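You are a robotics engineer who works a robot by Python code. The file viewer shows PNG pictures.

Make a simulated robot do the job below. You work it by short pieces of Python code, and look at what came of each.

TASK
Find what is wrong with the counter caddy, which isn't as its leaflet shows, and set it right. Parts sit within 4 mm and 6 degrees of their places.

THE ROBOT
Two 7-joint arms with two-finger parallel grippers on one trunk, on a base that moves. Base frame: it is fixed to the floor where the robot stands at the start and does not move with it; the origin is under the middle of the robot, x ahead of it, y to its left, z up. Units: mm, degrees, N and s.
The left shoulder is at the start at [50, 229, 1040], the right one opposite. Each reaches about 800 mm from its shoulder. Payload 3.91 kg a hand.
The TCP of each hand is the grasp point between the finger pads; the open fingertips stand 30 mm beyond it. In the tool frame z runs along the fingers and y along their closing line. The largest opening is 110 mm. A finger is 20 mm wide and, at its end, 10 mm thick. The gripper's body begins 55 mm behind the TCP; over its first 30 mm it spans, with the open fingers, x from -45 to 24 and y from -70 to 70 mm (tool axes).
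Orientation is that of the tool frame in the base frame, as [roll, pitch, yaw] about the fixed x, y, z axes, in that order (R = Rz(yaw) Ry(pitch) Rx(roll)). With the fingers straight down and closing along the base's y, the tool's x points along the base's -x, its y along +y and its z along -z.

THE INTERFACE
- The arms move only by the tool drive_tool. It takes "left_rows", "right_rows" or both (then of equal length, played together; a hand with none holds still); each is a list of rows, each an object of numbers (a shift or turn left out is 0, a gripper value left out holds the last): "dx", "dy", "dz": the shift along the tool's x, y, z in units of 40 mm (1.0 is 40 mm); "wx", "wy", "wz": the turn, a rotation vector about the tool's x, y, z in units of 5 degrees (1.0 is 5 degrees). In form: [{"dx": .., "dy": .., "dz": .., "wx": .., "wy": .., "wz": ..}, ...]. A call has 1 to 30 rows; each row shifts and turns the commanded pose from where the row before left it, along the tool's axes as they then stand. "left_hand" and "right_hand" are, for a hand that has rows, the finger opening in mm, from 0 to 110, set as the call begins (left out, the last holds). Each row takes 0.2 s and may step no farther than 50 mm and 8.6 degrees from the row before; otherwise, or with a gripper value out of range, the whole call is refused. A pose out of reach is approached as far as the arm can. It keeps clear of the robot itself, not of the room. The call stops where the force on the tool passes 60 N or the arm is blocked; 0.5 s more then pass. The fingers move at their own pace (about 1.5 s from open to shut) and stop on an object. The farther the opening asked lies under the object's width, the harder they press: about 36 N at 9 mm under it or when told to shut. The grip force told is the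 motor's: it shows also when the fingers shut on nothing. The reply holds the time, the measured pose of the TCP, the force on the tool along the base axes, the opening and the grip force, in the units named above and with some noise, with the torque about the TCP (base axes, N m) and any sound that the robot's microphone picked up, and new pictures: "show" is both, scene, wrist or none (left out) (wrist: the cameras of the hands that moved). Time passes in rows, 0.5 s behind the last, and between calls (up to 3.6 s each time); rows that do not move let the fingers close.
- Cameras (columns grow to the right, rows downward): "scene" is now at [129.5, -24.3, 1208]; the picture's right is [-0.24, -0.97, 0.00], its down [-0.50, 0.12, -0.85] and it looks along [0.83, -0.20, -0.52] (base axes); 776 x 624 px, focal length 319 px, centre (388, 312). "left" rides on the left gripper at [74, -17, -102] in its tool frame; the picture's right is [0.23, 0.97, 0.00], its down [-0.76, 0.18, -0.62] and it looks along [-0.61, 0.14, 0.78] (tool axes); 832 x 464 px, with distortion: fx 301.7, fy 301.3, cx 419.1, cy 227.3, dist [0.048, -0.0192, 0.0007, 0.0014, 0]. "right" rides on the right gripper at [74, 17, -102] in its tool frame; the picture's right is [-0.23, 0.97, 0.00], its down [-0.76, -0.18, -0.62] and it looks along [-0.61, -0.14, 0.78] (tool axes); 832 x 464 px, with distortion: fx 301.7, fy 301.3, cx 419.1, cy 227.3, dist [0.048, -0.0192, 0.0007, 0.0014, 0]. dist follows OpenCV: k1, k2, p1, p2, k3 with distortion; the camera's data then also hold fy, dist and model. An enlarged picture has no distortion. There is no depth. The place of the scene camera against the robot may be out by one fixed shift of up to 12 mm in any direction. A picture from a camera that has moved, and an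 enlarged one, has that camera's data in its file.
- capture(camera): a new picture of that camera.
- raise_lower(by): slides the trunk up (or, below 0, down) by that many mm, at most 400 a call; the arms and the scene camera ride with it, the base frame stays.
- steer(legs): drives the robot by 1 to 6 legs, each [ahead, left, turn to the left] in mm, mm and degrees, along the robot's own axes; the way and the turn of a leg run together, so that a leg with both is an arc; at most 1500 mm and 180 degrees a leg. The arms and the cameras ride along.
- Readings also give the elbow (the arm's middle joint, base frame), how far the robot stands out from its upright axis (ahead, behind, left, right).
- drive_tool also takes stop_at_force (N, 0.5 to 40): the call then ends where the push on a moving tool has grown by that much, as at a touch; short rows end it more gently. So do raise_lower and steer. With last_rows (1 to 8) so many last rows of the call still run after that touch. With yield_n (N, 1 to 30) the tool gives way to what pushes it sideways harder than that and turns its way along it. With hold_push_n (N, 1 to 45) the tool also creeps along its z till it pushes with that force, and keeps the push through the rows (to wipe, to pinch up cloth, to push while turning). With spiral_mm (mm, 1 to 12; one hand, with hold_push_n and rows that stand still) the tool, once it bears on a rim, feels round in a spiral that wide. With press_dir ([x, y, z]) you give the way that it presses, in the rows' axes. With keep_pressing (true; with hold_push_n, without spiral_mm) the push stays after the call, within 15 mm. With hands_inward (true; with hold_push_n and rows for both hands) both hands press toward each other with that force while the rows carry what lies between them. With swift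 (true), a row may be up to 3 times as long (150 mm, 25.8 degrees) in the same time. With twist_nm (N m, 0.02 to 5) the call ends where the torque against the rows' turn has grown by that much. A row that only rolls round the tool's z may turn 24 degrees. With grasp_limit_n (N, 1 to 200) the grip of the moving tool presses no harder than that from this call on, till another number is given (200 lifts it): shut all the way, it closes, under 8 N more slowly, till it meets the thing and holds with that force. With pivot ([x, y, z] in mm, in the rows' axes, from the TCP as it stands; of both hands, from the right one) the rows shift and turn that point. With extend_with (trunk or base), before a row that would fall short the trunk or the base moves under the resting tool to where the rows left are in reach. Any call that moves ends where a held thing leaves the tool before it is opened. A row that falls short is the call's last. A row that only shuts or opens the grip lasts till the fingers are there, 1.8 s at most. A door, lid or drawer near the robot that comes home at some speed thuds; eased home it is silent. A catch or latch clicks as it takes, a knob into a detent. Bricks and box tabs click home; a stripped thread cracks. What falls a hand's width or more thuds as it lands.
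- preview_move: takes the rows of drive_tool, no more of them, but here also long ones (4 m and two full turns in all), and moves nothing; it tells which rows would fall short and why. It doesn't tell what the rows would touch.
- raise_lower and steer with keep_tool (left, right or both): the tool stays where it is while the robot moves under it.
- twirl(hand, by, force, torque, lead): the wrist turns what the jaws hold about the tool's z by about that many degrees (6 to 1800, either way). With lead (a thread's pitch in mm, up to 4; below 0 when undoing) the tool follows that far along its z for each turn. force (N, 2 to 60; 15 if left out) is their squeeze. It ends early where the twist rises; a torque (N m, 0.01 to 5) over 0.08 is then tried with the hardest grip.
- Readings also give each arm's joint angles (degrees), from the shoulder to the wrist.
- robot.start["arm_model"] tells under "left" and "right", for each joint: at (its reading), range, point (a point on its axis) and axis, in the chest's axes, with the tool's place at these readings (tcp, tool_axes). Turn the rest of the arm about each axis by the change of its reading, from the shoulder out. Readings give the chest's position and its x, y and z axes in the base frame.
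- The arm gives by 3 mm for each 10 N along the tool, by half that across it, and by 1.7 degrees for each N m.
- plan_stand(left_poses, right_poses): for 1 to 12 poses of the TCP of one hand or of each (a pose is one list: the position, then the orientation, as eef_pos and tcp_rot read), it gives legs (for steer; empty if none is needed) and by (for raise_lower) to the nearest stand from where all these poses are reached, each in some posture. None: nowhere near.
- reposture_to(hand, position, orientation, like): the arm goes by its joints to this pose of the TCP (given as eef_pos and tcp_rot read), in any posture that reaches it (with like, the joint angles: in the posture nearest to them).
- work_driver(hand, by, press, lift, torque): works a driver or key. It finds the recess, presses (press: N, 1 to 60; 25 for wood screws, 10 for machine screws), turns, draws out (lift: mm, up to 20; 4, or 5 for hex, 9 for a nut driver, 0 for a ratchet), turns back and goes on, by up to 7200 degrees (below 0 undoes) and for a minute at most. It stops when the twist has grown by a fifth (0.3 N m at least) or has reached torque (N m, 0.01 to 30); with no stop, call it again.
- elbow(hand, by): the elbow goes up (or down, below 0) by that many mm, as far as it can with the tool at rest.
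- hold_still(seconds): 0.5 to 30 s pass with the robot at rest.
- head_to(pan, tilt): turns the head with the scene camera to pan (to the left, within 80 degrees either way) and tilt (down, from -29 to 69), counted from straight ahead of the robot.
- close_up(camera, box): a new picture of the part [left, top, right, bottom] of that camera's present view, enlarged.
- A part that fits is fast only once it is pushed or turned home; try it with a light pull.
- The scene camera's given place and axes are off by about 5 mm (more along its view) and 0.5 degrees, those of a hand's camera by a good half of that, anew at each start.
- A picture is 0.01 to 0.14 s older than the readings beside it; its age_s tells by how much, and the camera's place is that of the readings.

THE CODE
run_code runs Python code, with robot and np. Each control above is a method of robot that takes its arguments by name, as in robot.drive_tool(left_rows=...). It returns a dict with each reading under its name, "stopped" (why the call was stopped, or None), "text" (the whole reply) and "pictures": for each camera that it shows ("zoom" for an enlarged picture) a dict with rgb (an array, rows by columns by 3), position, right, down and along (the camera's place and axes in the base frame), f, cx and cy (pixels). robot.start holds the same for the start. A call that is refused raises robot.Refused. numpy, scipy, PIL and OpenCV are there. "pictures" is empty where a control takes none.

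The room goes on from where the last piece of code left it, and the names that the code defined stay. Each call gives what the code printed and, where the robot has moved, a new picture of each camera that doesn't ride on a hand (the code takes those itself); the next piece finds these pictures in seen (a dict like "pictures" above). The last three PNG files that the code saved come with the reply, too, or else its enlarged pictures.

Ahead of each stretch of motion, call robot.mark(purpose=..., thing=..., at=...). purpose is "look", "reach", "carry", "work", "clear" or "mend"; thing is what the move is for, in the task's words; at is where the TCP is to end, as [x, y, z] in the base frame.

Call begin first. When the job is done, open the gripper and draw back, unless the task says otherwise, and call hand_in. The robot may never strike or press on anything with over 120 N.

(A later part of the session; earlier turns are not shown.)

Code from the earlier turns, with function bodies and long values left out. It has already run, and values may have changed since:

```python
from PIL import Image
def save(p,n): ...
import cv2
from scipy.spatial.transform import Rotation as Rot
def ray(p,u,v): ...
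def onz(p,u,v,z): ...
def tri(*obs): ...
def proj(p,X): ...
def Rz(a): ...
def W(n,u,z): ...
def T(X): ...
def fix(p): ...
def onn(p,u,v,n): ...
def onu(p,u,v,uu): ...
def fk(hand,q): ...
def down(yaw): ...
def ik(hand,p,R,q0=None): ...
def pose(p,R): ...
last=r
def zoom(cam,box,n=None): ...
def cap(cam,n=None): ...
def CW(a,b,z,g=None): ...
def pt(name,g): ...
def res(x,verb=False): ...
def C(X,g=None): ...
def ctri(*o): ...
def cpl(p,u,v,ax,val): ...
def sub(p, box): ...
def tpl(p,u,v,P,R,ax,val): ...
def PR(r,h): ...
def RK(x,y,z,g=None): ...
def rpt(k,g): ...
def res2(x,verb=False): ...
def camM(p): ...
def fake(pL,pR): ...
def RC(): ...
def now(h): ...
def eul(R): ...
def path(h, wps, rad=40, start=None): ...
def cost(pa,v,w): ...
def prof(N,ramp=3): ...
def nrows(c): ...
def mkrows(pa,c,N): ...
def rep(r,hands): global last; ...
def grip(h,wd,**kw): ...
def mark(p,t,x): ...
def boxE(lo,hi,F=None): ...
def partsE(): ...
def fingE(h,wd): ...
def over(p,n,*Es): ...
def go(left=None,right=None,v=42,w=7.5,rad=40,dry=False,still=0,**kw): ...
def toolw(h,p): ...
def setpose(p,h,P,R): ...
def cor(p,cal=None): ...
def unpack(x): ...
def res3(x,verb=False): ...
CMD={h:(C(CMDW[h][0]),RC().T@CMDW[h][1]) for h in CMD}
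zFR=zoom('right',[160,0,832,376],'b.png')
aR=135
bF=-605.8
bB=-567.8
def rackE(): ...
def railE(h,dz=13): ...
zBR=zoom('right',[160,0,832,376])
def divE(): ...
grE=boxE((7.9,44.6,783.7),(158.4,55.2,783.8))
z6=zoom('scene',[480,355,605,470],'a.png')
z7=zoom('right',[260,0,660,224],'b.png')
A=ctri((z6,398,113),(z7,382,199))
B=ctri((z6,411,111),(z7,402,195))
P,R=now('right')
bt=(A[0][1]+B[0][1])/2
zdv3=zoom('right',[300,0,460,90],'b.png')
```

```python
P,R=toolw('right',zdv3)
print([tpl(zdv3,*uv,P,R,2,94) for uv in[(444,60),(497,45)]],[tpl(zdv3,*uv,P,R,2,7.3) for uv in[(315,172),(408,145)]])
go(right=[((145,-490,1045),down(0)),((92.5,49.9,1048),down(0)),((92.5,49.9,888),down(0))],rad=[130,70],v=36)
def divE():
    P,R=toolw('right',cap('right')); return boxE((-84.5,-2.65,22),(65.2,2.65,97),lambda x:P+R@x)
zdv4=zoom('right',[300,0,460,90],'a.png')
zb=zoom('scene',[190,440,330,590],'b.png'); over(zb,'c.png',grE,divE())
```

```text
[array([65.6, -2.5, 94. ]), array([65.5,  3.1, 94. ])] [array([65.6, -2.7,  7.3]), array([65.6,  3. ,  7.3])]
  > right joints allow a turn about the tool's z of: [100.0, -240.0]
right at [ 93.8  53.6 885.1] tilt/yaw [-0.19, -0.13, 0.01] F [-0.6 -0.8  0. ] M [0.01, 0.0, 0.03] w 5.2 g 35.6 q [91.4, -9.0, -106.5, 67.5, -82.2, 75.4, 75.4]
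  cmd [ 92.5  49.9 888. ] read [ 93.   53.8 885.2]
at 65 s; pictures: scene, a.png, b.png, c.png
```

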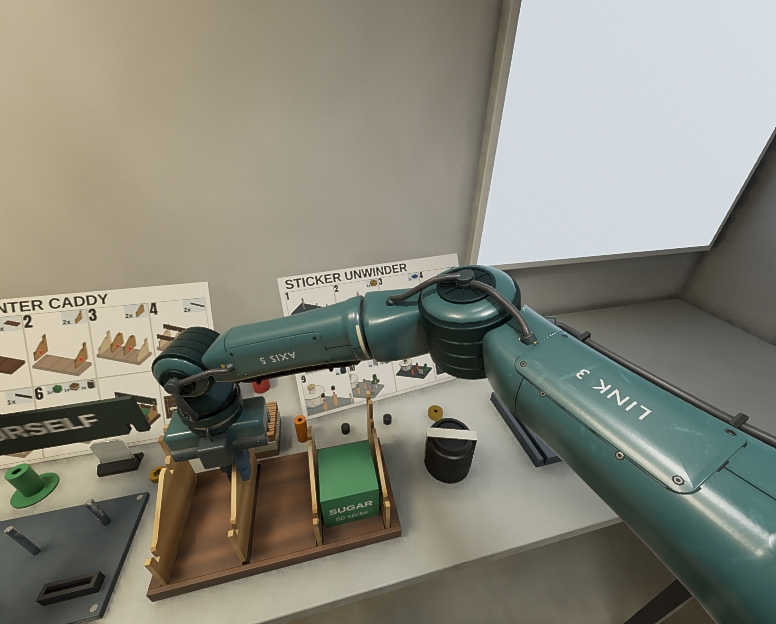

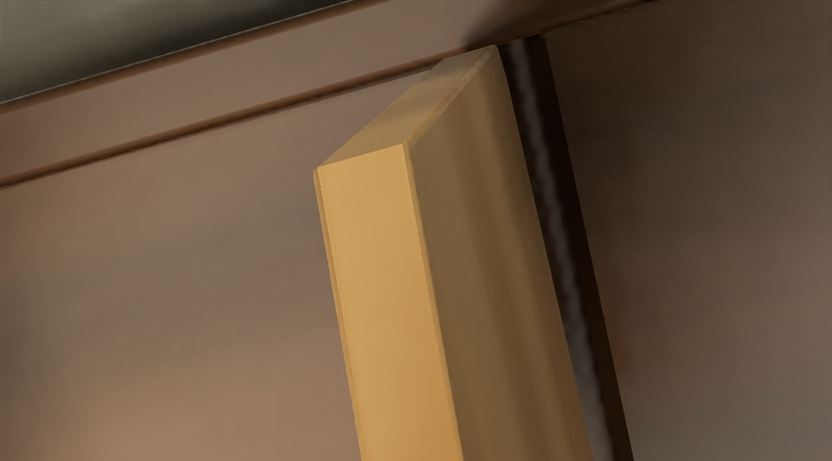

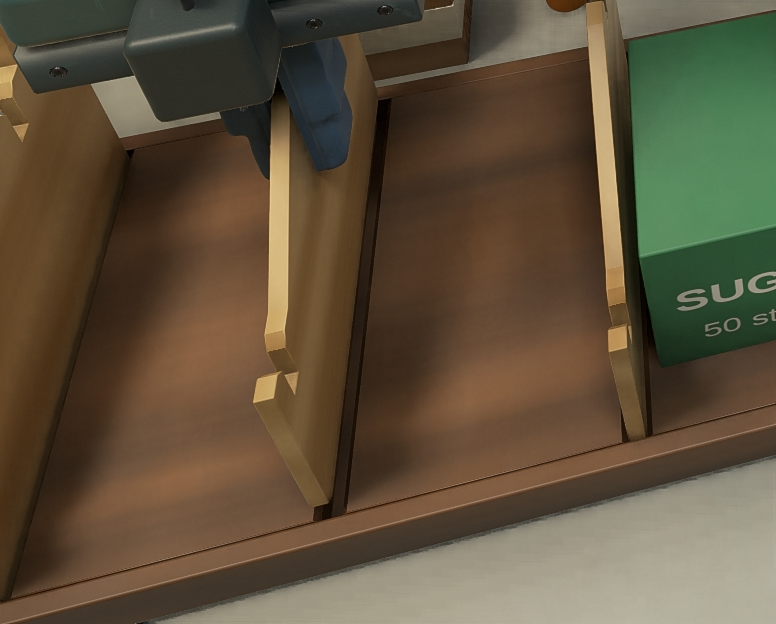

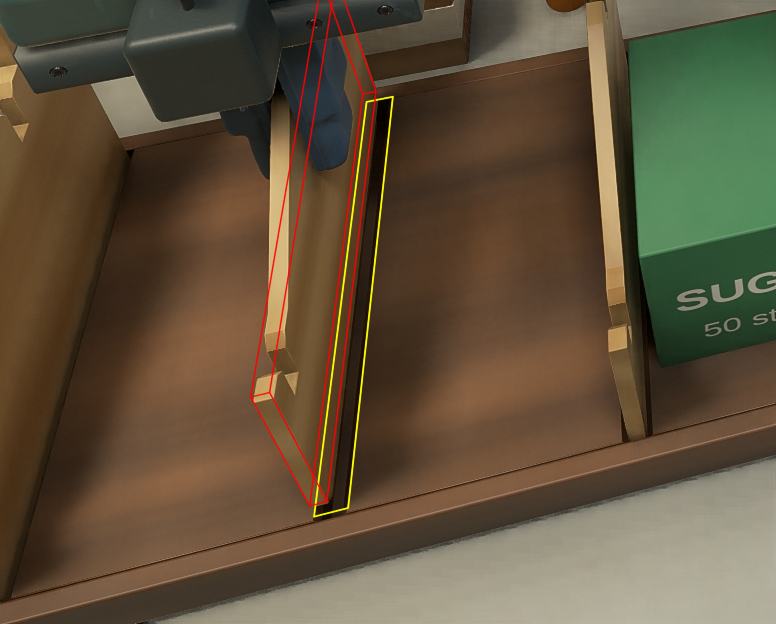

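```python
P,R=toolw('right',zdv4)
g1=tpl(zdv4,542,35,P,R,2,101.3); g2=tpl(zdv4,634,461,P,R,2,101.3); print(g1,g2)
Pn,Rn=now('right'); Rm=Rot.from_rotvec([-0.22,-0.1,0],degrees=True).as_matrix()@down(0)
CMD['right']=(np.array([93.4,53.7,885.1]),Rm)
# bottom centre of the divider (tool) -> groove centre
cur=CMD['right'][0]+Rm@np.array([g1[0]-0.7,g1[1]-5.3,97])
tgt=cur-down(0)@np.array([65.55,0.25,97]); print(tgt)
r=go(right=[((tgt[0],tgt[1],884),down(0)),((tgt[0],tgt[1],864),down(0))],v=5,rad=1.5,stop_at_force=5)
zdv5=zoom('right',[300,0,460,90],'a.png')
zb=zoom('scene',[190,440,330,590],'b.png')
```

```text
[ 65.    7.3 101.3] [ 22.1   7.5 101.3]
[ 92.3  51.6 885.2]
STOPPED stopped in row 6 (right hand): the force on the tool changed by as much as was asked; the commanded pose now lies on the row's line, as far along as the tool got
  > right joints allow a turn about the tool's z of: [100.0, -240.0]
  > stopped in row 6 (right hand): the force on the tool changed by as much as was asked; the commanded pose now lies on the row's line, as far along as the tool got
right at [ 91.2  49.7 879.1] tilt/yaw [-0.18, -0.06, 0.09] F [-0.1  0.8 -2. ] M [0.1, -0.03, -0.03] w 5.2 g 36.0 q [90.9, -8.5, -106.9, 68.2, -82.8, 74.6, 75.7]
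  cmd [ 92.3  51.6 878.2] read [ 92.7  50.3 877.3]
at 66 s; pictures: scene, a.png, b.png
```

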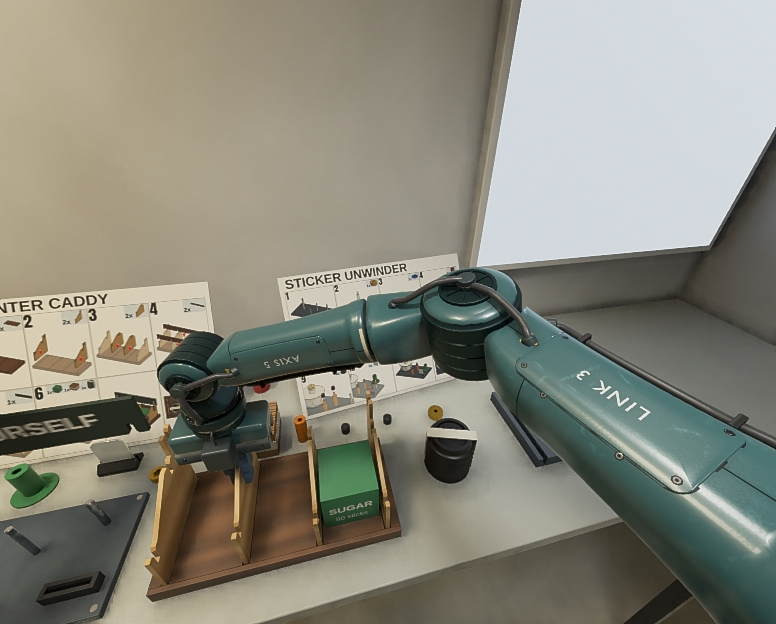

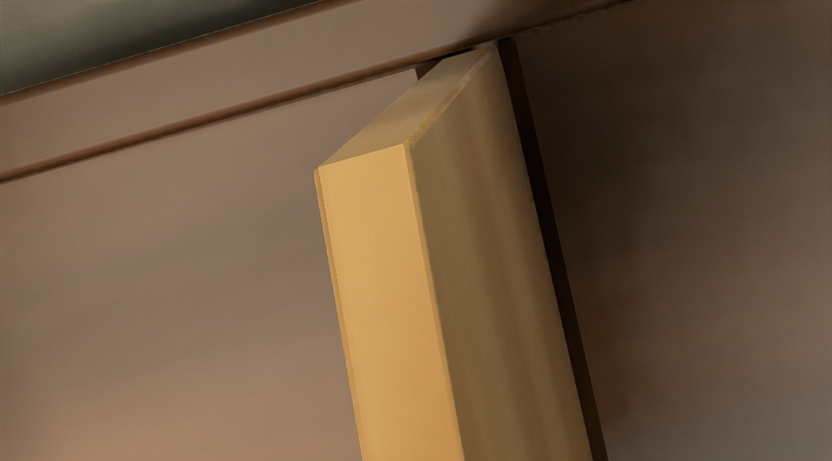

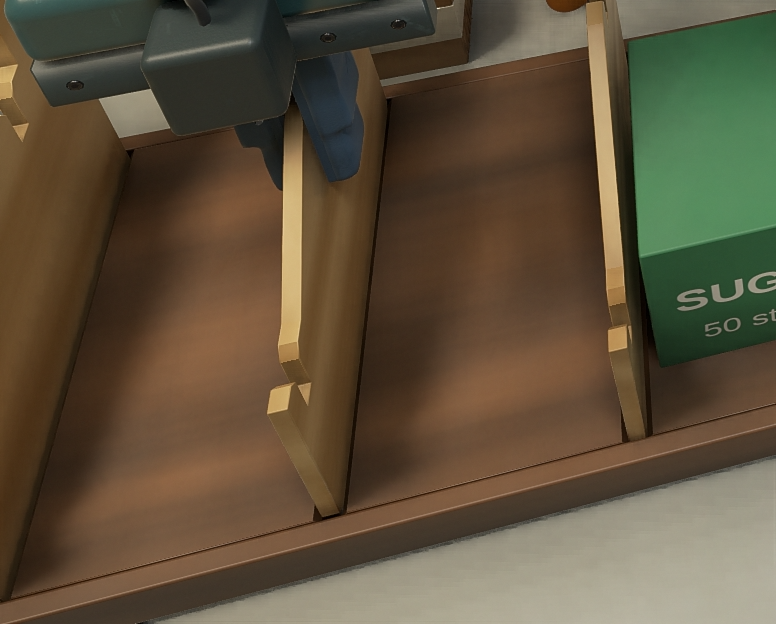

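```python
p=CMD['right'][0]
r=go(right=[(p+[0.2,0.7,-1],down(0)),((p[0]+0.2,p[1]+0.7,862),down(0))],v=5,rad=0.5,stop_at_force=10,still=2)
zdv5=zoom('right',[300,0,460,90],'a.png')
zb=zoom('scene',[190,440,330,590],'b.png')
```

```text
STOPPED stopped in row 8 (right hand): the force on the tool changed by as much as was asked; the commanded pose now lies on the row's line, as far along as the tool got
  > right joints allow a turn about the tool's z of: [100.0, -240.0]
  > stopped in row 8 (right hand): the force on the tool changed by as much as was asked; the commanded pose now lies on the row's line, as far along as the tool got
right at [ 90.3  50.2 868.2] tilt/yaw [-0.11, -0.03, -0.01] F [0.5 1.  0.2] M [0.05, -0.01, -0.03] w 5.2 g 36.0 q [89.7, -8.9, -107.6, 67.5, -83.4, 73.8, 75.6]
  cmd [ 92.5  52.3 868. ] read [ 92.9  49.3 868.2]
at 69 s; pictures: scene, a.png, b.png
```

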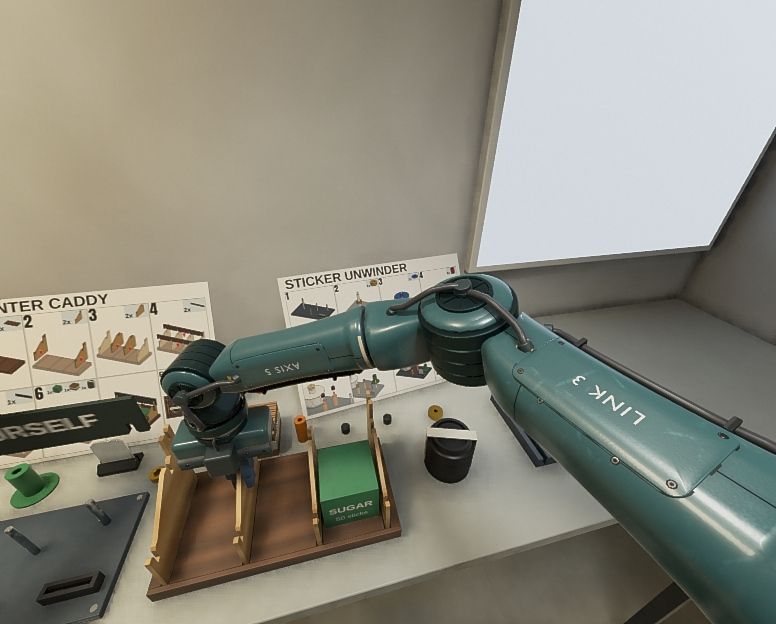

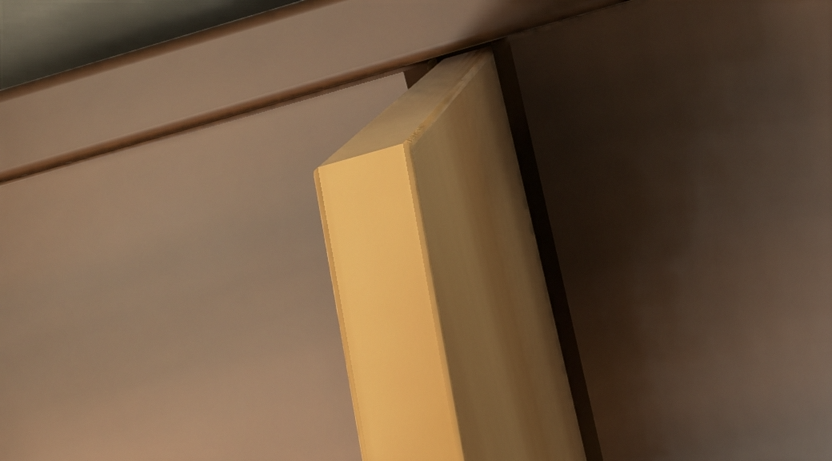

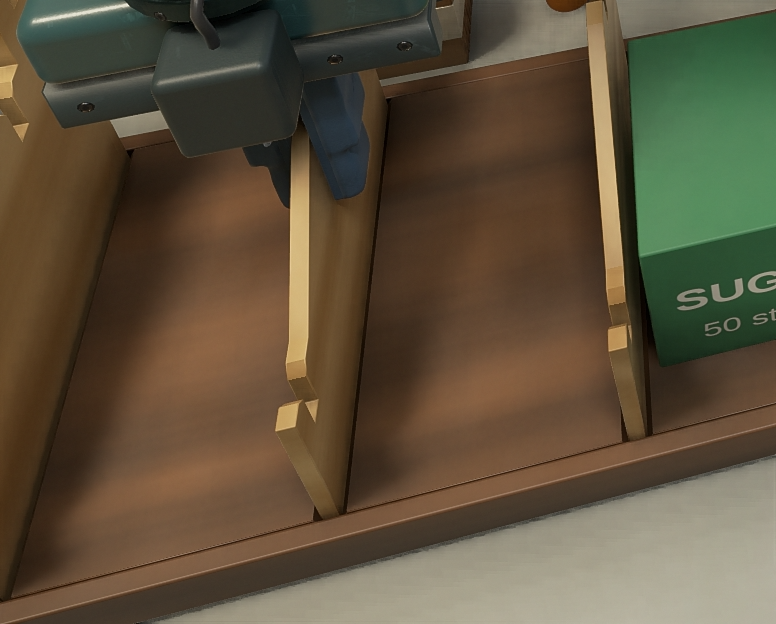

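```python
h1=[cpl(zb,*uv,0,7.0) for uv in[(276,432),(294,428),(609,349),(627,346)]]; print(h1)
if abs(h1[0][2]-h1[2][2])<2.5:
    mark('clear','divider of the counter caddy',(92,51,990))
    grip('right',24)
    CMD['right']=(np.array([91.5,50.0,868.2]),Rot.from_rotvec([-0.13,-0.04,0],degrees=True).as_matrix()@down(0))
    mark('reach','back rail of the counter caddy',(aR,bB,816))
    go(right=[((91.5,50,995),down(0)),((aR,bB,985),down(0)),((aR,bB,850),down(0))],rad=[60,45],v=46,right_hand=24)
    zz=zoom('right',[160,0,832,376]); over(zz,'a.png',rackE(),fingE('right',24))
    zopen2=zoom('scene',[120,380,420,620],'b.png')
```

```text
[array([  7. ,  52.8, 843.7]), array([  7. ,  47.7, 843.5]), array([  7. , -47.2, 845.2]), array([  7. , -52.8, 844.4])]
  > right joints allow a turn about the tool's z of: [100.0, -240.0]
right at [ 90.4  50.1 868.1] tilt/yaw [-0.13, -0.03, -0.02] F [-0.2  0.4  0.1] M [0.02, -0.02, 0.0] w 24.6 g 0.0 q [89.7, -8.9, -107.7, 67.5, -83.4, 73.8, 75.6]
  > right joints allow a turn about the tool's z of: [170.0, -170.0]
right at [ 135.5 -567.2  848.7] tilt/yaw [0.16, 0.12, 0.05] F [-0.2  0.1 -0.3] M [-0.0, -0.01, 0.03] w 24.6 g 0.0 q [88.3, 63.6, -109.4, 67.0, -82.1, 70.6, 2.3]
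  cmd [ 135.  -567.8  850. ] read [ 136.5 -568.3  848.8]
at 74 s; pictures: scene, a.png, b.png
```

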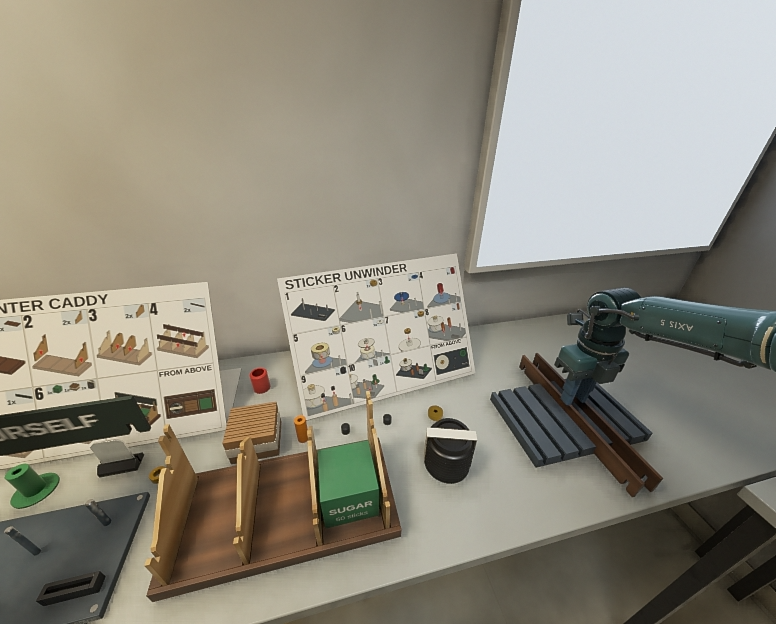

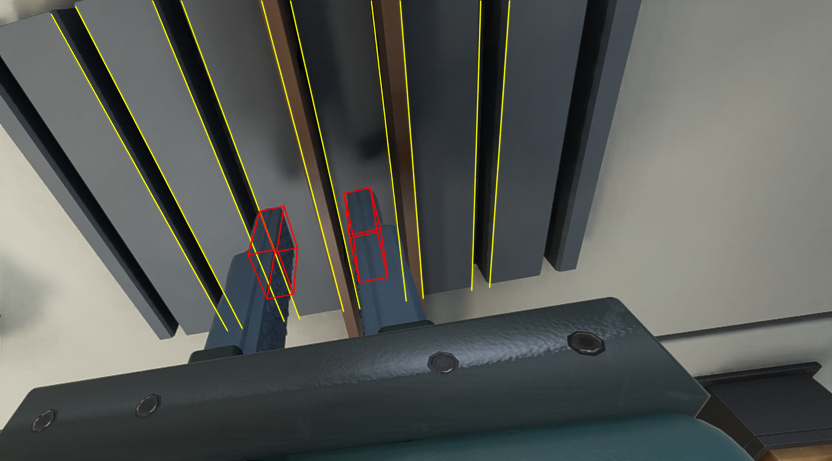

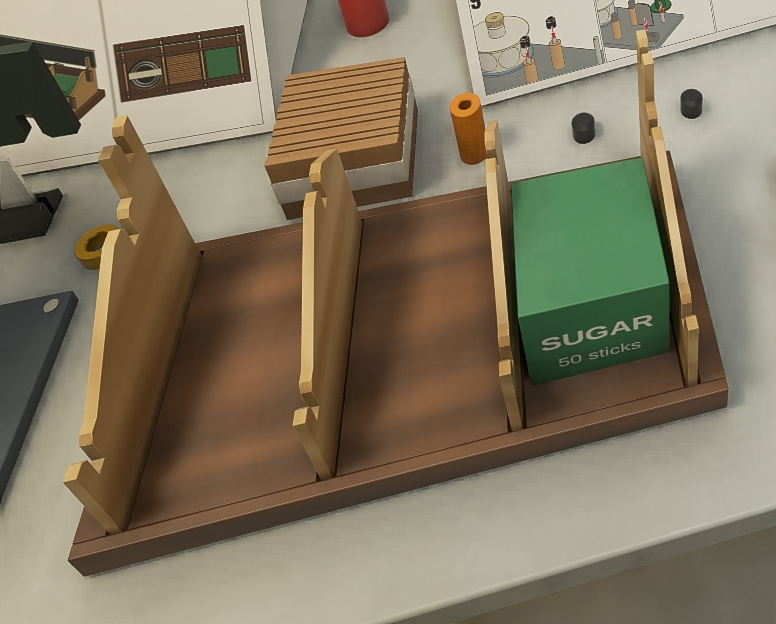

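```python
CMD['right']=(np.array([135.8,-567.6,848.8]),down(0))
go(right=[((133.7,-567.8,816.5),down(0))],v=16)
grip('right',0)
mark('carry','back rail of the counter caddy',(115,0,898))
r=go(right=[((133.7,-567.8,846),down(0))],v=12,stop_at_force=8)
zz=zoom('right',[160,0,832,376])
def side(ims,box,n,k=4,gain=1.6):
    a=np.hstack([cv2.resize(i['rgb'][box[1]:box[3],box[0]:box[2]],None,fx=k,fy=k,interpolation=cv2.INTER_CUBIC) for i in ims])
    Image.fromarray(np.clip(a*gain,0,255).astype(np.uint8)).save(n)
side([zBR,zz],[230,0,340,130],'a.png')
zb=zoom('scene',[480,330,690,500]); over(zb,'b.png',rackE(),railE('right'))
```

```text
> right joints allow a turn about the tool's z of: [170.0, -170.0]
right at [ 131.2 -568.9  817.8] tilt/yaw [0.03, 0.02, -0.01] F [0.7 0.8 0.4] M [0.02, 0.0, -0.05] w 24.6 g 0.0 q [84.0, 62.4, -109.5, 65.0, -81.5, 66.4, 1.4]
  cmd [ 133.7 -567.8  816.5] read [ 132.7 -569.1  816.4]
  > right joints allow a turn about the tool's z of: [170.0, -170.0]
right at [ 131.2 -568.8  817.7] tilt/yaw [0.03, 0.0, -0.0] F [-0.7  0.4  0.8] M [-0.0, -0.01, 0.0] w 4.5 g 35.7 q [84.0, 62.4, -109.5, 65.0, -81.5, 66.4, 1.4]
  > right joints allow a turn about the tool's z of: [170.0, -170.0]
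right at [ 131.7 -567.9  844.9] tilt/yaw [0.06, -0.02, -0.02] F [ 0.7 -0.9  0.3] M [0.01, 0.0, -0.01] w 4.5 g 35.9 q [87.5, 64.3, -108.6, 67.8, -82.8, 70.3, 2.6]
  cmd [ 133.7 -567.8  846. ] read [ 133.3 -568.2  847. ]
at 78 s; pictures: scene, a.png, b.png
```

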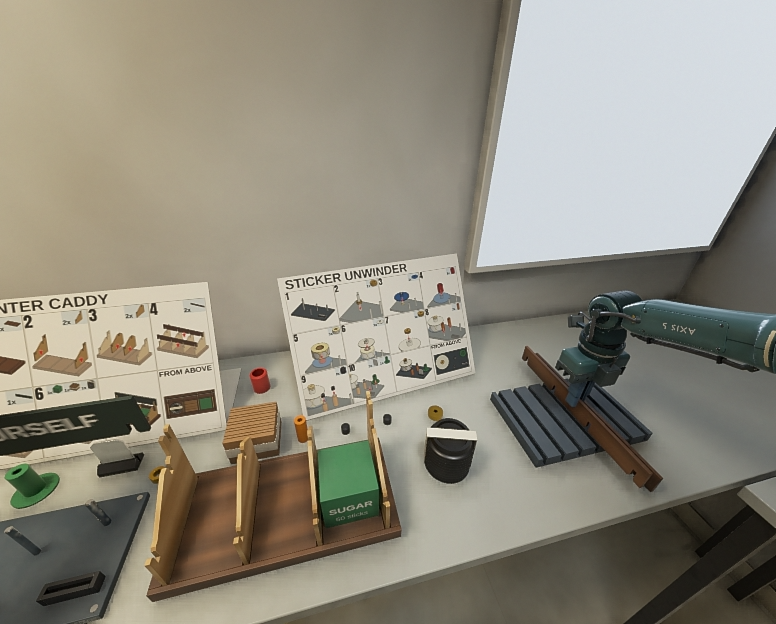

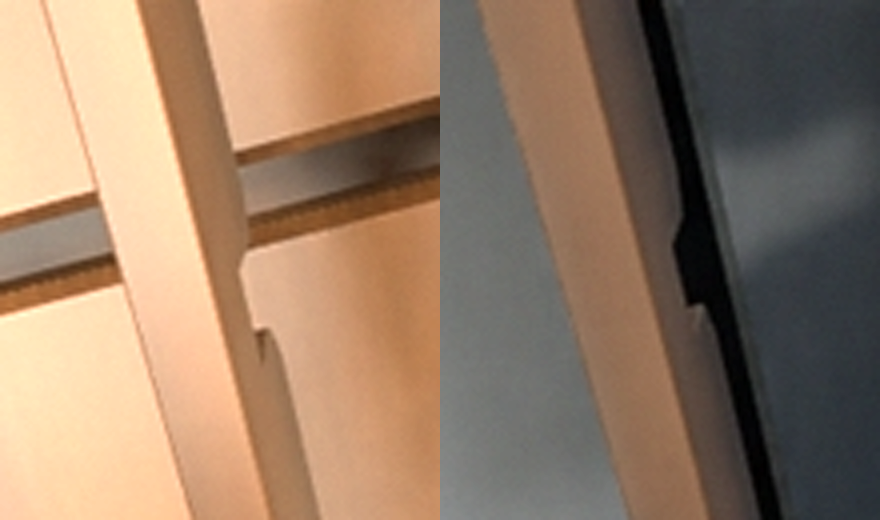

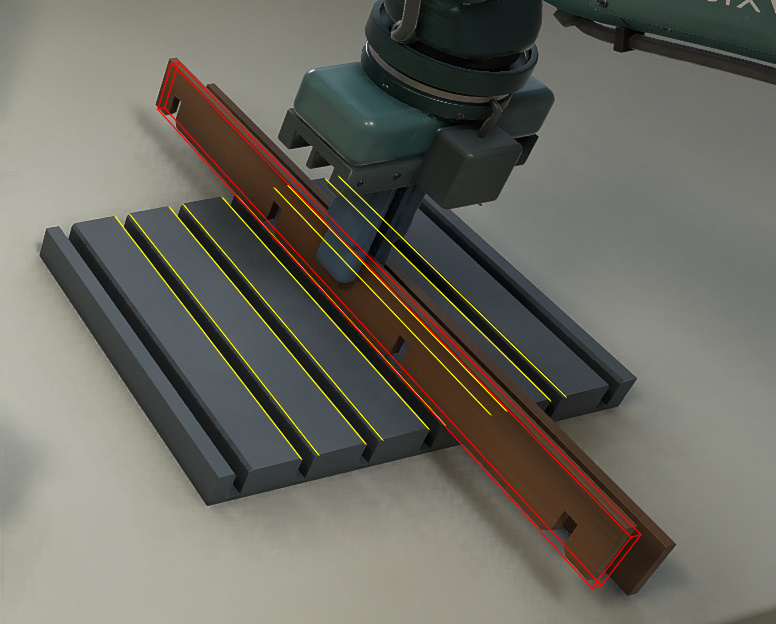

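```python
P,R=toolw('right',zz); P0,R0=toolw('right',zBR)
print(tpl(zBR,230+262/4,329/4,P0,R0,2,48),tpl(zz,230+(697-440)/4,304/4,P,R,2,48.7))
CMD['right']=(np.array([132.8,-568,846]),down(0))
go(right=[((aR,bB,980),down(0)),((85,-320,1003),down(47)),((97,-22,1002),down(90)),((114.8,-2,960),down(90)),((114.8,-2,944),down(90))],rad=[40,150,25,8],v=42)
zz=zoom('right',[160,0,832,376],'a.png')
zb=zoom('scene',[120,380,420,620],'b.png')
zc=zoom('right',[300,0,500,112],'c.png')
```

```text
[47.7  2.3 48. ] [49.7  2.4 48.7]
  > right joints allow a turn about the tool's z of: [190.0, -150.0]
right at [116.   -1.3 944. ] tilt/yaw [0.3, 0.11, 90.18] F [-0.3  0.7 -0.4] M [-0.01, 0.0, 0.03] w 4.5 g 35.9 q [95.2, 1.6, -99.7, 74.8, -82.2, 82.0, -17.8]
  cmd [114.8  -2.  944. ] read [115.8  -2.4 945.2]
at 82 s; pictures: scene, a.png, b.png, c.png
```

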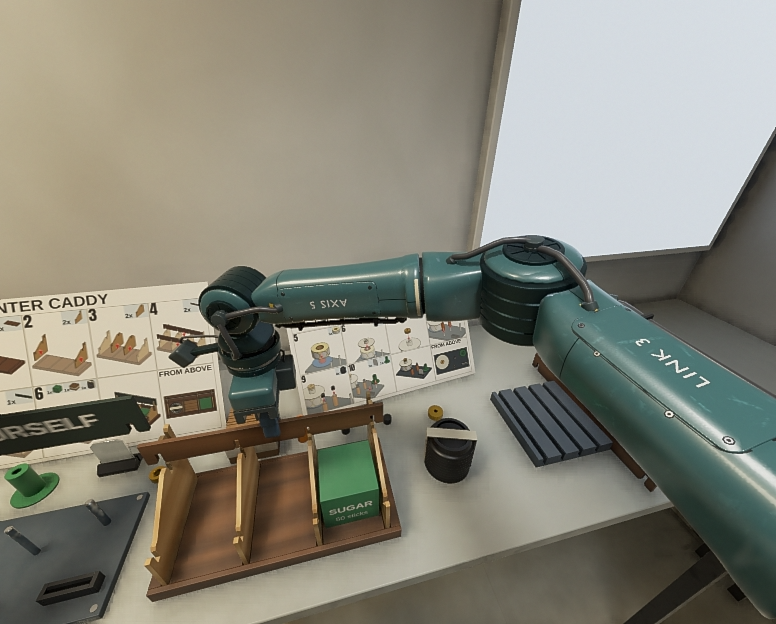

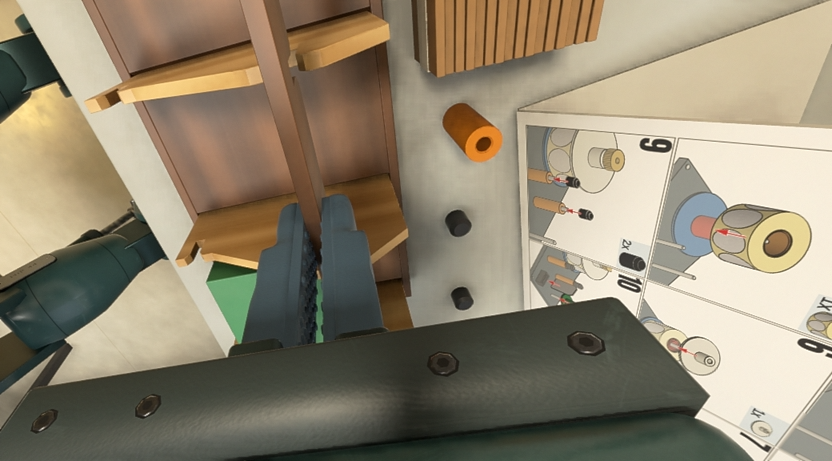

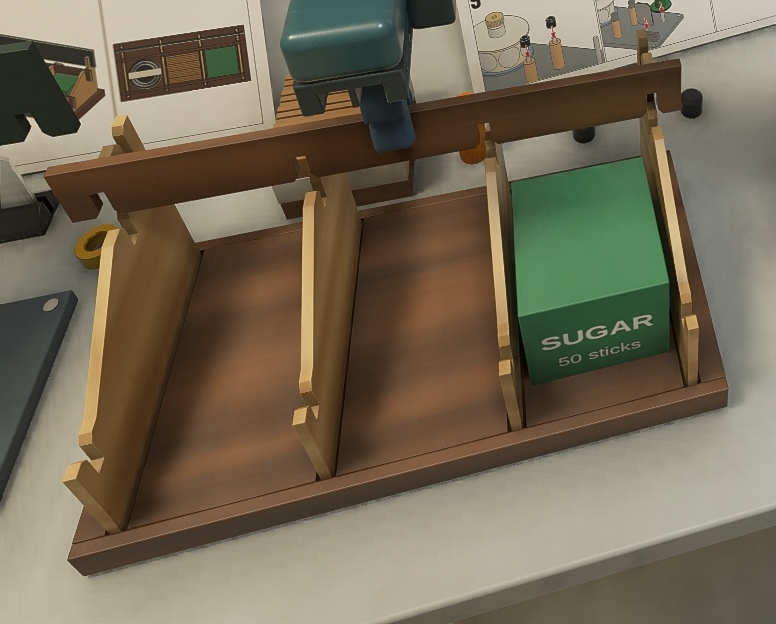

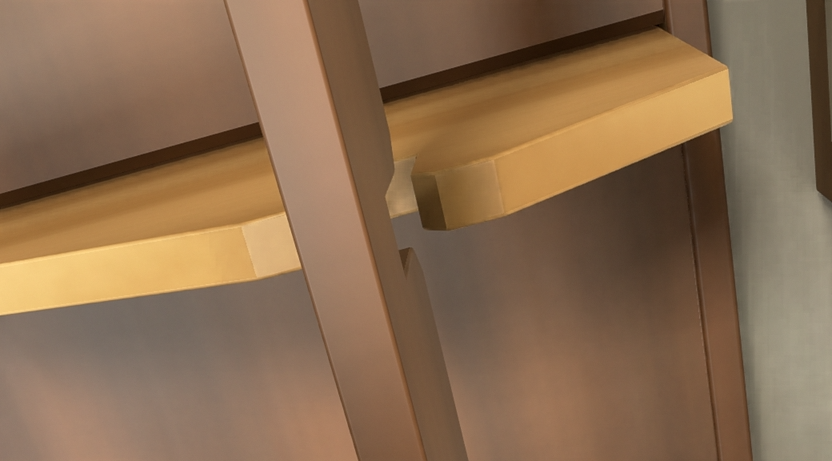

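```python
P,R=toolw('right',zc)
q=[tpl(zc,*uv,P,R,2,944.3-884.7) for uv in[(242,224),(256,277),(435,174),(446,230),(494,158),(505,215)]]; print(q)
print('notch',tpl(zc,386,197,P,R,1,2.65),tpl(zc,411,248,P,R,2,48.7),tpl(zc,393,165,P,R,2,53),tpl(zc,421,270,P,R,2,53))
dy=np.mean([(q[0][1]+q[1][1])/2+17.5,(q[2][1]+q[3][1])/2-6,(q[4][1]+q[5][1])/2-13]); print(dy)
dy=float(np.clip(dy,-1.8,0))
Rm=Rot.from_rotvec([0.2,0.15,0.1],degrees=True).as_matrix()@down(90)
CMD['right']=(np.array([115.9,-1.7,944.3]),Rm)
r=go(right=[((115.9+dy,-1.9,940),down(90)),((115.9+dy,-1.9,894),down(90))],v=6,rad=2,stop_at_force=10)
zb=zoom('scene',[120,380,420,620],'b.png'); over(zb,'a.png',partsE()[12:24])
zc=zoom('right',[300,0,500,112],'c.png')
```

```text
[array([ 54.4, -16.2,  59.6]), array([ 48.9, -16.5,  59.6]), array([54.2,  6.2, 59.6]), array([48.6,  6. , 59.6]), array([54.2, 12.8, 59.6]), array([48.6, 12.8, 59.6])]
notch [56.1  2.7 37.1] [49.5  2.7 48.7] [56.7  2.5 53. ] [46.5  2.8 53. ]
0.35317009723786824
  > right joints allow a turn about the tool's z of: [190.0, -150.0]
right at [114.9  -1.6 898.6] tilt/yaw [-0.09, -0.25, 90.02] F [-2.1 -1.8  7.5] M [0.0, 0.06, 0.01] w 4.5 g 36.0 q [90.9, 0.9, -102.7, 73.8, -85.7, 78.1, -17.5]
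  cmd [115.9  -1.9 894. ] read [117.   -2.1 897.9]
at 85 s; pictures: scene, b.png, a.png, c.png
```

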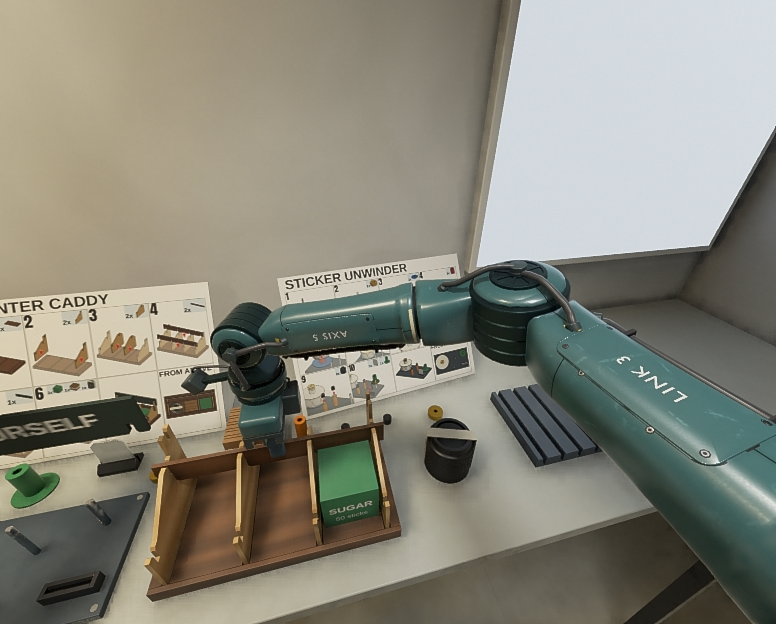

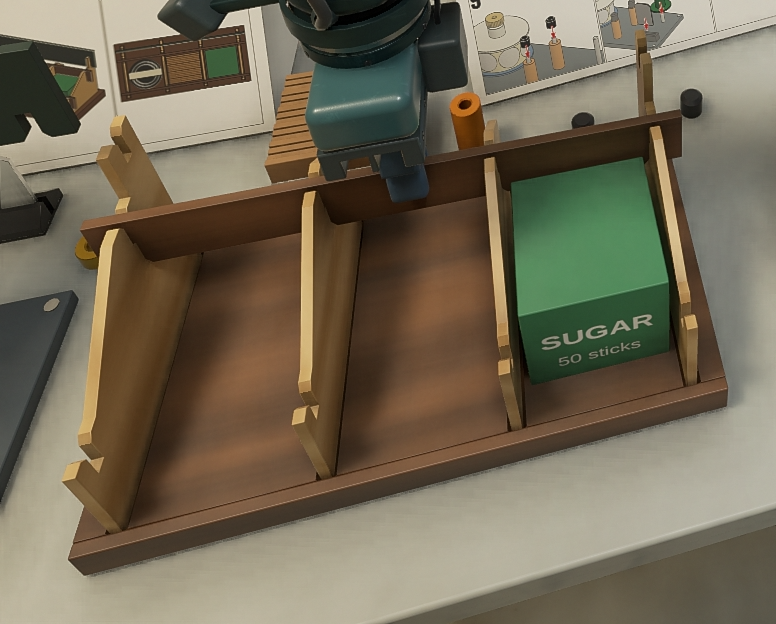

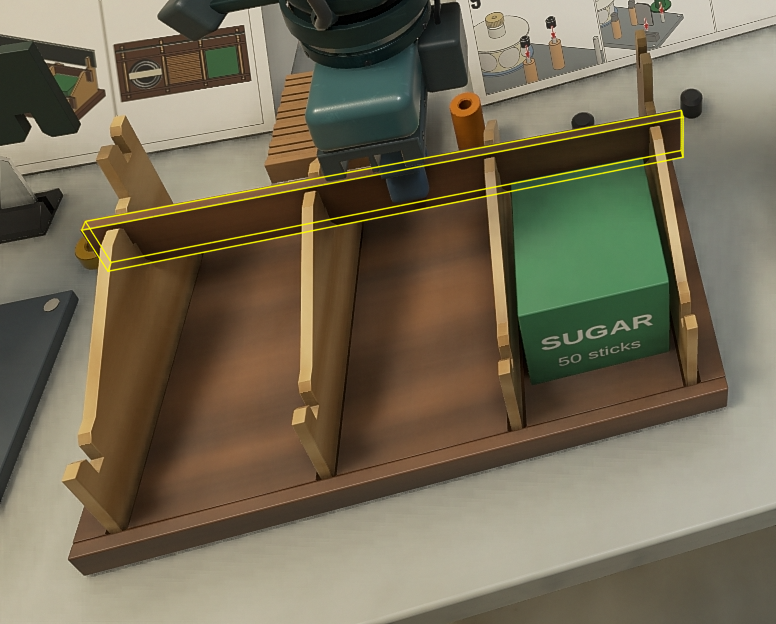

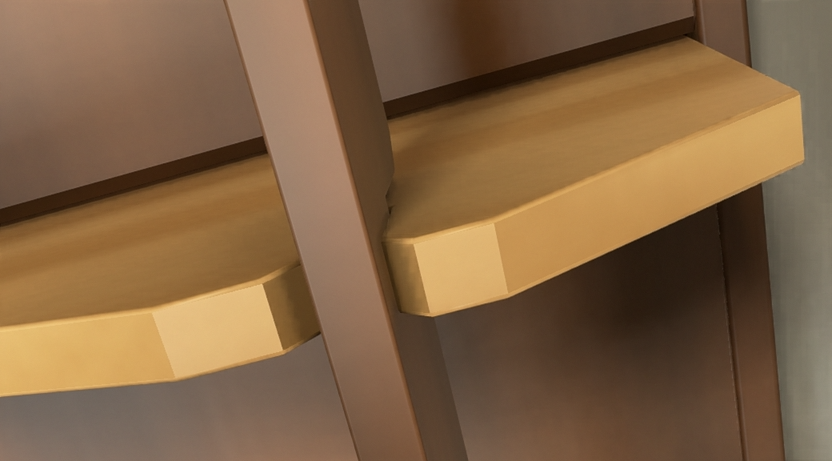

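```python
mark('clear','back rail of the counter caddy',(115,-2,985))
grip('right',24)
CMD['right']=(np.array([115.9,-1.5,895]),down(90))
mark('reach','front rail of the counter caddy',(aR,bF,816))
go(right=[((115.5,-1.5,988),down(90)),((95,-300,990),down(47)),((134,bF-0.5,940),down(0)),((134,bF-0.5,850),down(0))],rad=[40,150,45],v=46)
zz=zoom('right',[160,0,832,376]); over(zz,'a.png',rackE(),fingE('right',24))
zb=zoom('scene',[120,380,420,620],'b.png')
```

```text
> right joints allow a turn about the tool's z of: [190.0, -150.0]
right at [114.9  -1.6 898.5] tilt/yaw [-0.08, -0.14, 90.0] F [-1.3 -1.2  0.2] M [0.02, -0.01, 0.01] w 23.9 g 0.1 q [91.0, 0.9, -102.7, 73.9, -85.6, 78.1, -17.5]
  > right joints allow a turn about the tool's z of: [180.0, -160.0]
right at [ 129.8 -607.1  851.2] tilt/yaw [-0.31, -0.2, 0.19] F [-1.1 -0.6  0.3] M [0.0, 0.0, 0.02] w 23.9 g 0.1 q [87.5, 64.5, -108.5, 60.8, -80.7, 71.3, -5.0]
  cmd [ 134.  -606.3  850. ] read [ 131.8 -605.8  851.8]
at 91 s; pictures: scene, a.png, b.png
```

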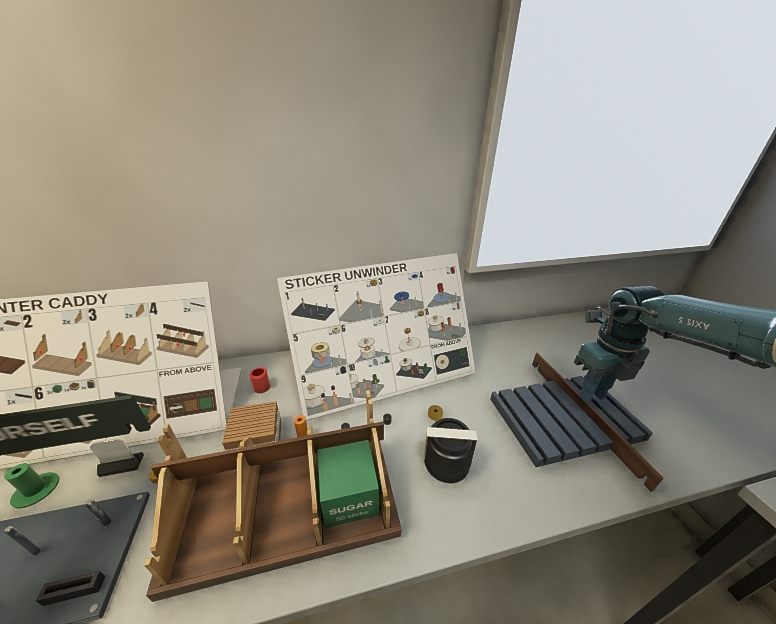

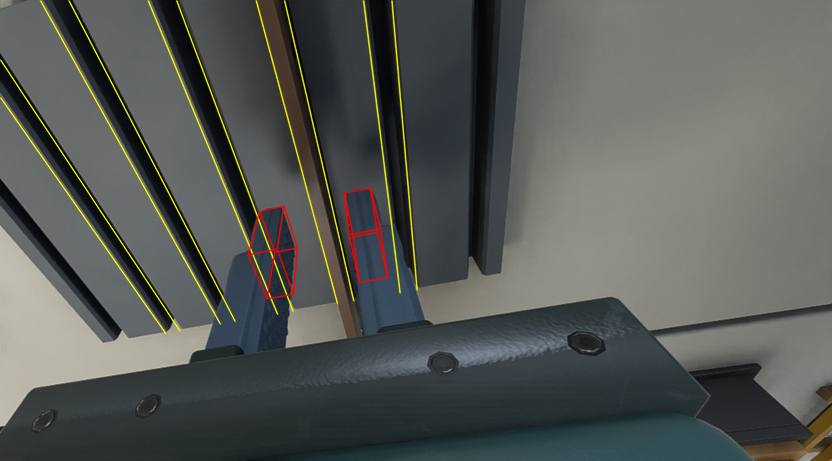

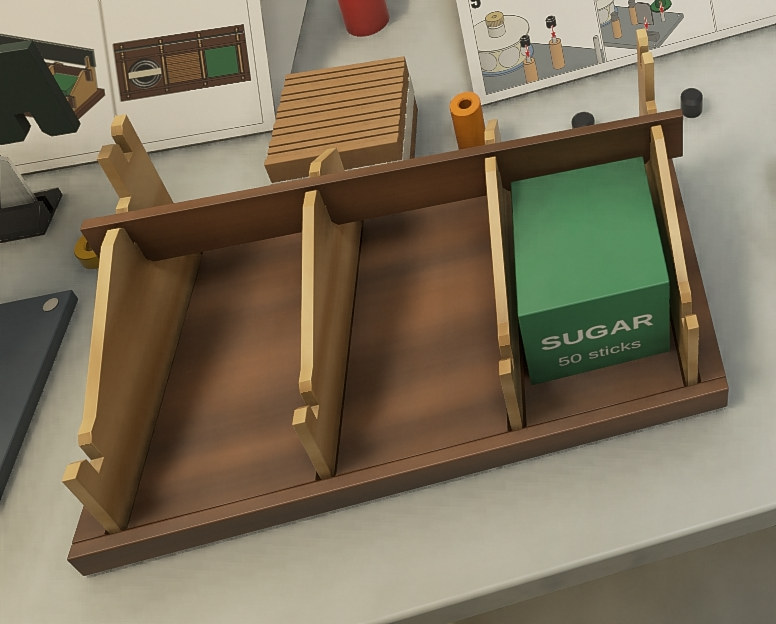

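```python
def tilt(rx,ry,rz,yaw): return Rot.from_rotvec([rx,ry,rz],degrees=True).as_matrix()@down(yaw)
CMD['right']=(np.array([130.3,-606.8,851.4]),tilt(-0.2,-0.15,0.05,0))
go(right=[((133,-606.3,816.5),down(0))],v=16)
grip('right',0)
mark('carry','front rail of the counter caddy',(20.5,0,858))
r=go(right=[((133,-606.3,846),down(0))],v=12,stop_at_force=8)
zz=zoom('right',[160,0,832,376])
side([zFR,zz],[230,0,340,130],'a.png')
zb=zoom('scene',[480,330,690,500]); over(zb,'b.png',rackE(),railE('right'))
zc=zoom('right',[300,0,500,112],'c.png')
```

```text
> right joints allow a turn about the tool's z of: [180.0, -160.0]
right at [ 133.1 -605.   816.1] tilt/yaw [-0.22, -0.18, 0.24] F [-1.1 -0.6 -0.6] M [0.01, 0.0, 0.04] w 23.9 g 0.1 q [82.3, 61.5, -108.2, 56.6, -79.1, 67.0, -6.5]
  cmd [ 133.  -606.3  816.5] read [ 134.7 -606.3  817. ]
  > right joints allow a turn about the tool's z of: [180.0, -160.0]
right at [ 132.9 -607.   816.1] tilt/yaw [-0.25, 0.06, -0.2] F [ 0.5 -0.2  0.6] M [0.0, 0.04, 0.01] w 4.7 g 35.8 q [82.2, 61.3, -108.2, 56.1, -78.9, 67.4, -6.5]
  > right joints allow a turn about the tool's z of: [180.0, -160.0]
right at [ 132.6 -607.7  846.8] tilt/yaw [-0.2, 0.01, -0.15] F [ 0.2 -0.4  0.3] M [0.04, 0.02, 0.0] w 4.7 g 35.7 q [86.0, 63.4, -107.5, 59.0, -80.6, 71.1, -5.3]
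  cmd [ 133.  -606.3  846. ] read [ 134.2 -607.   845.6]
at 95 s; pictures: scene, a.png, b.png, c.png
```

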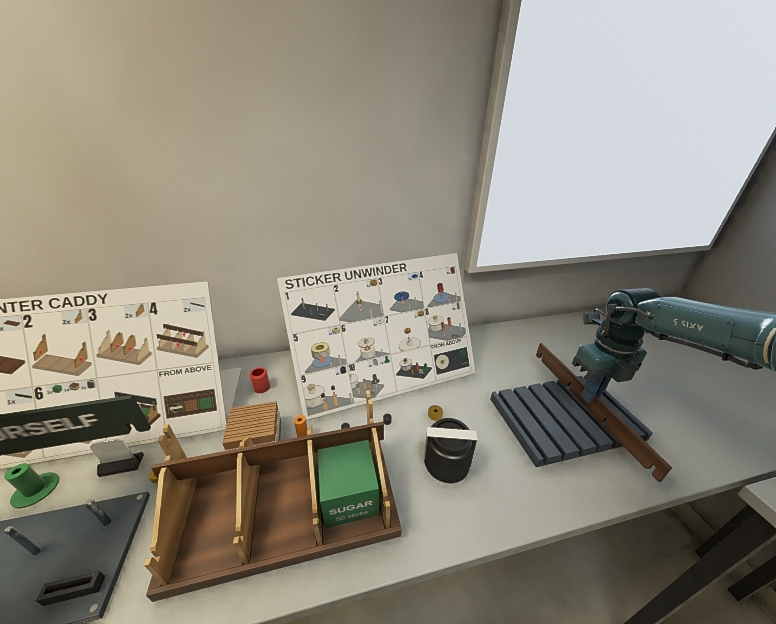

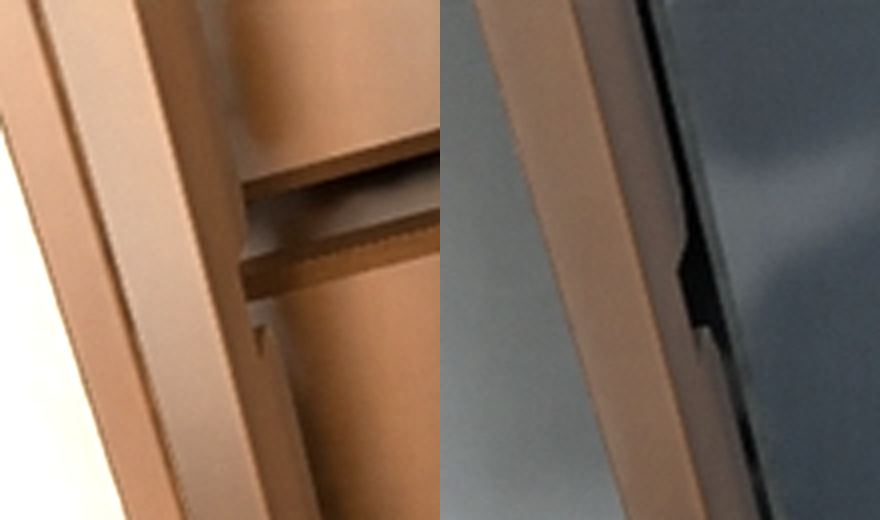

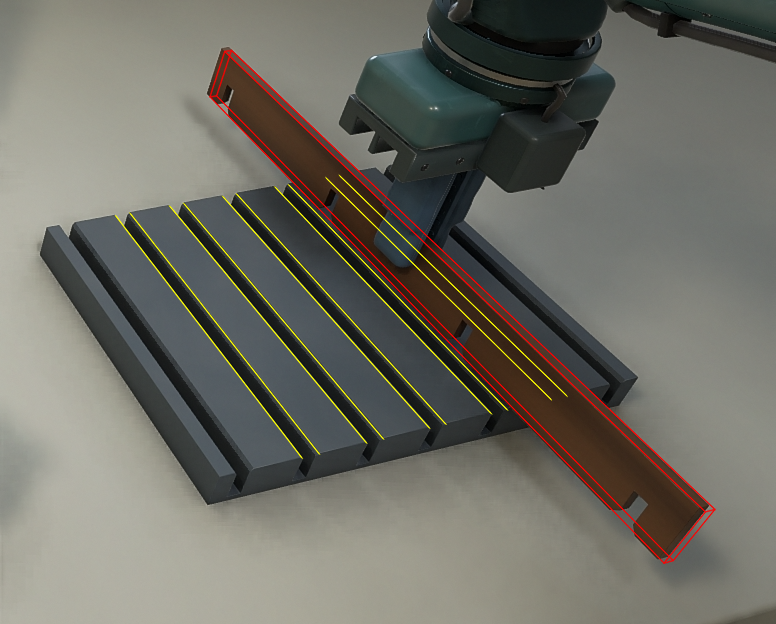

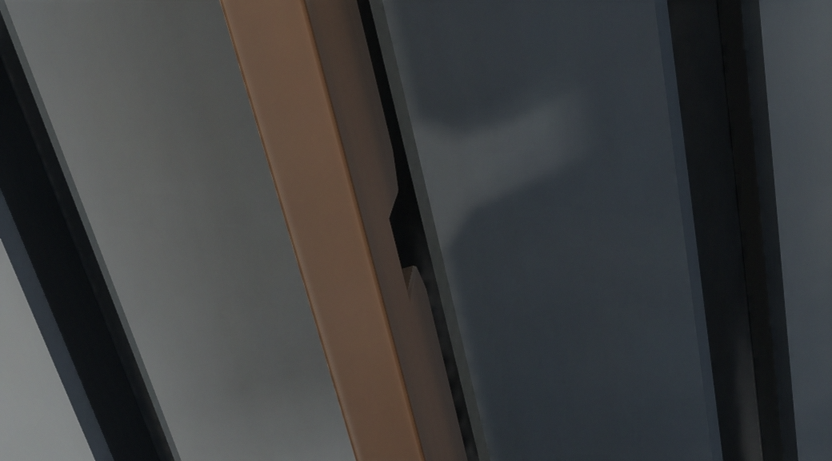

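```python
CMD['right']=(np.array([133,-607.2,846.2]),tilt(-0.1,0,0,0))
go(right=[((130,bF,950),down(0)),((60,-330,1000),down(45)),((20.5,-12,995),down(90)),((20.5,-0.3,925),down(90)),((20.5,-0.3,904),down(90))],rad=[45,150,35,10],v=44)
zb=zoom('scene',[110,380,410,620],'b.png')
zc=zoom('right',[300,0,500,112],'c.png')
```

```text
> right joints allow a turn about the tool's z of: [170.0, -170.0]
right at [ 23.    2.4 905.4] tilt/yaw [-0.03, 0.34, 89.95] F [-0.6 -0.1 -0.7] M [0.02, -0.02, 0.01] w 4.7 g 36.1 q [93.8, 3.9, -103.2, 95.2, -87.0, 76.8, 0.8]
  cmd [ 20.5  -0.3 904. ] read [ 23.5   0.5 904.7]
at 100 s; pictures: scene, b.png, c.png
```

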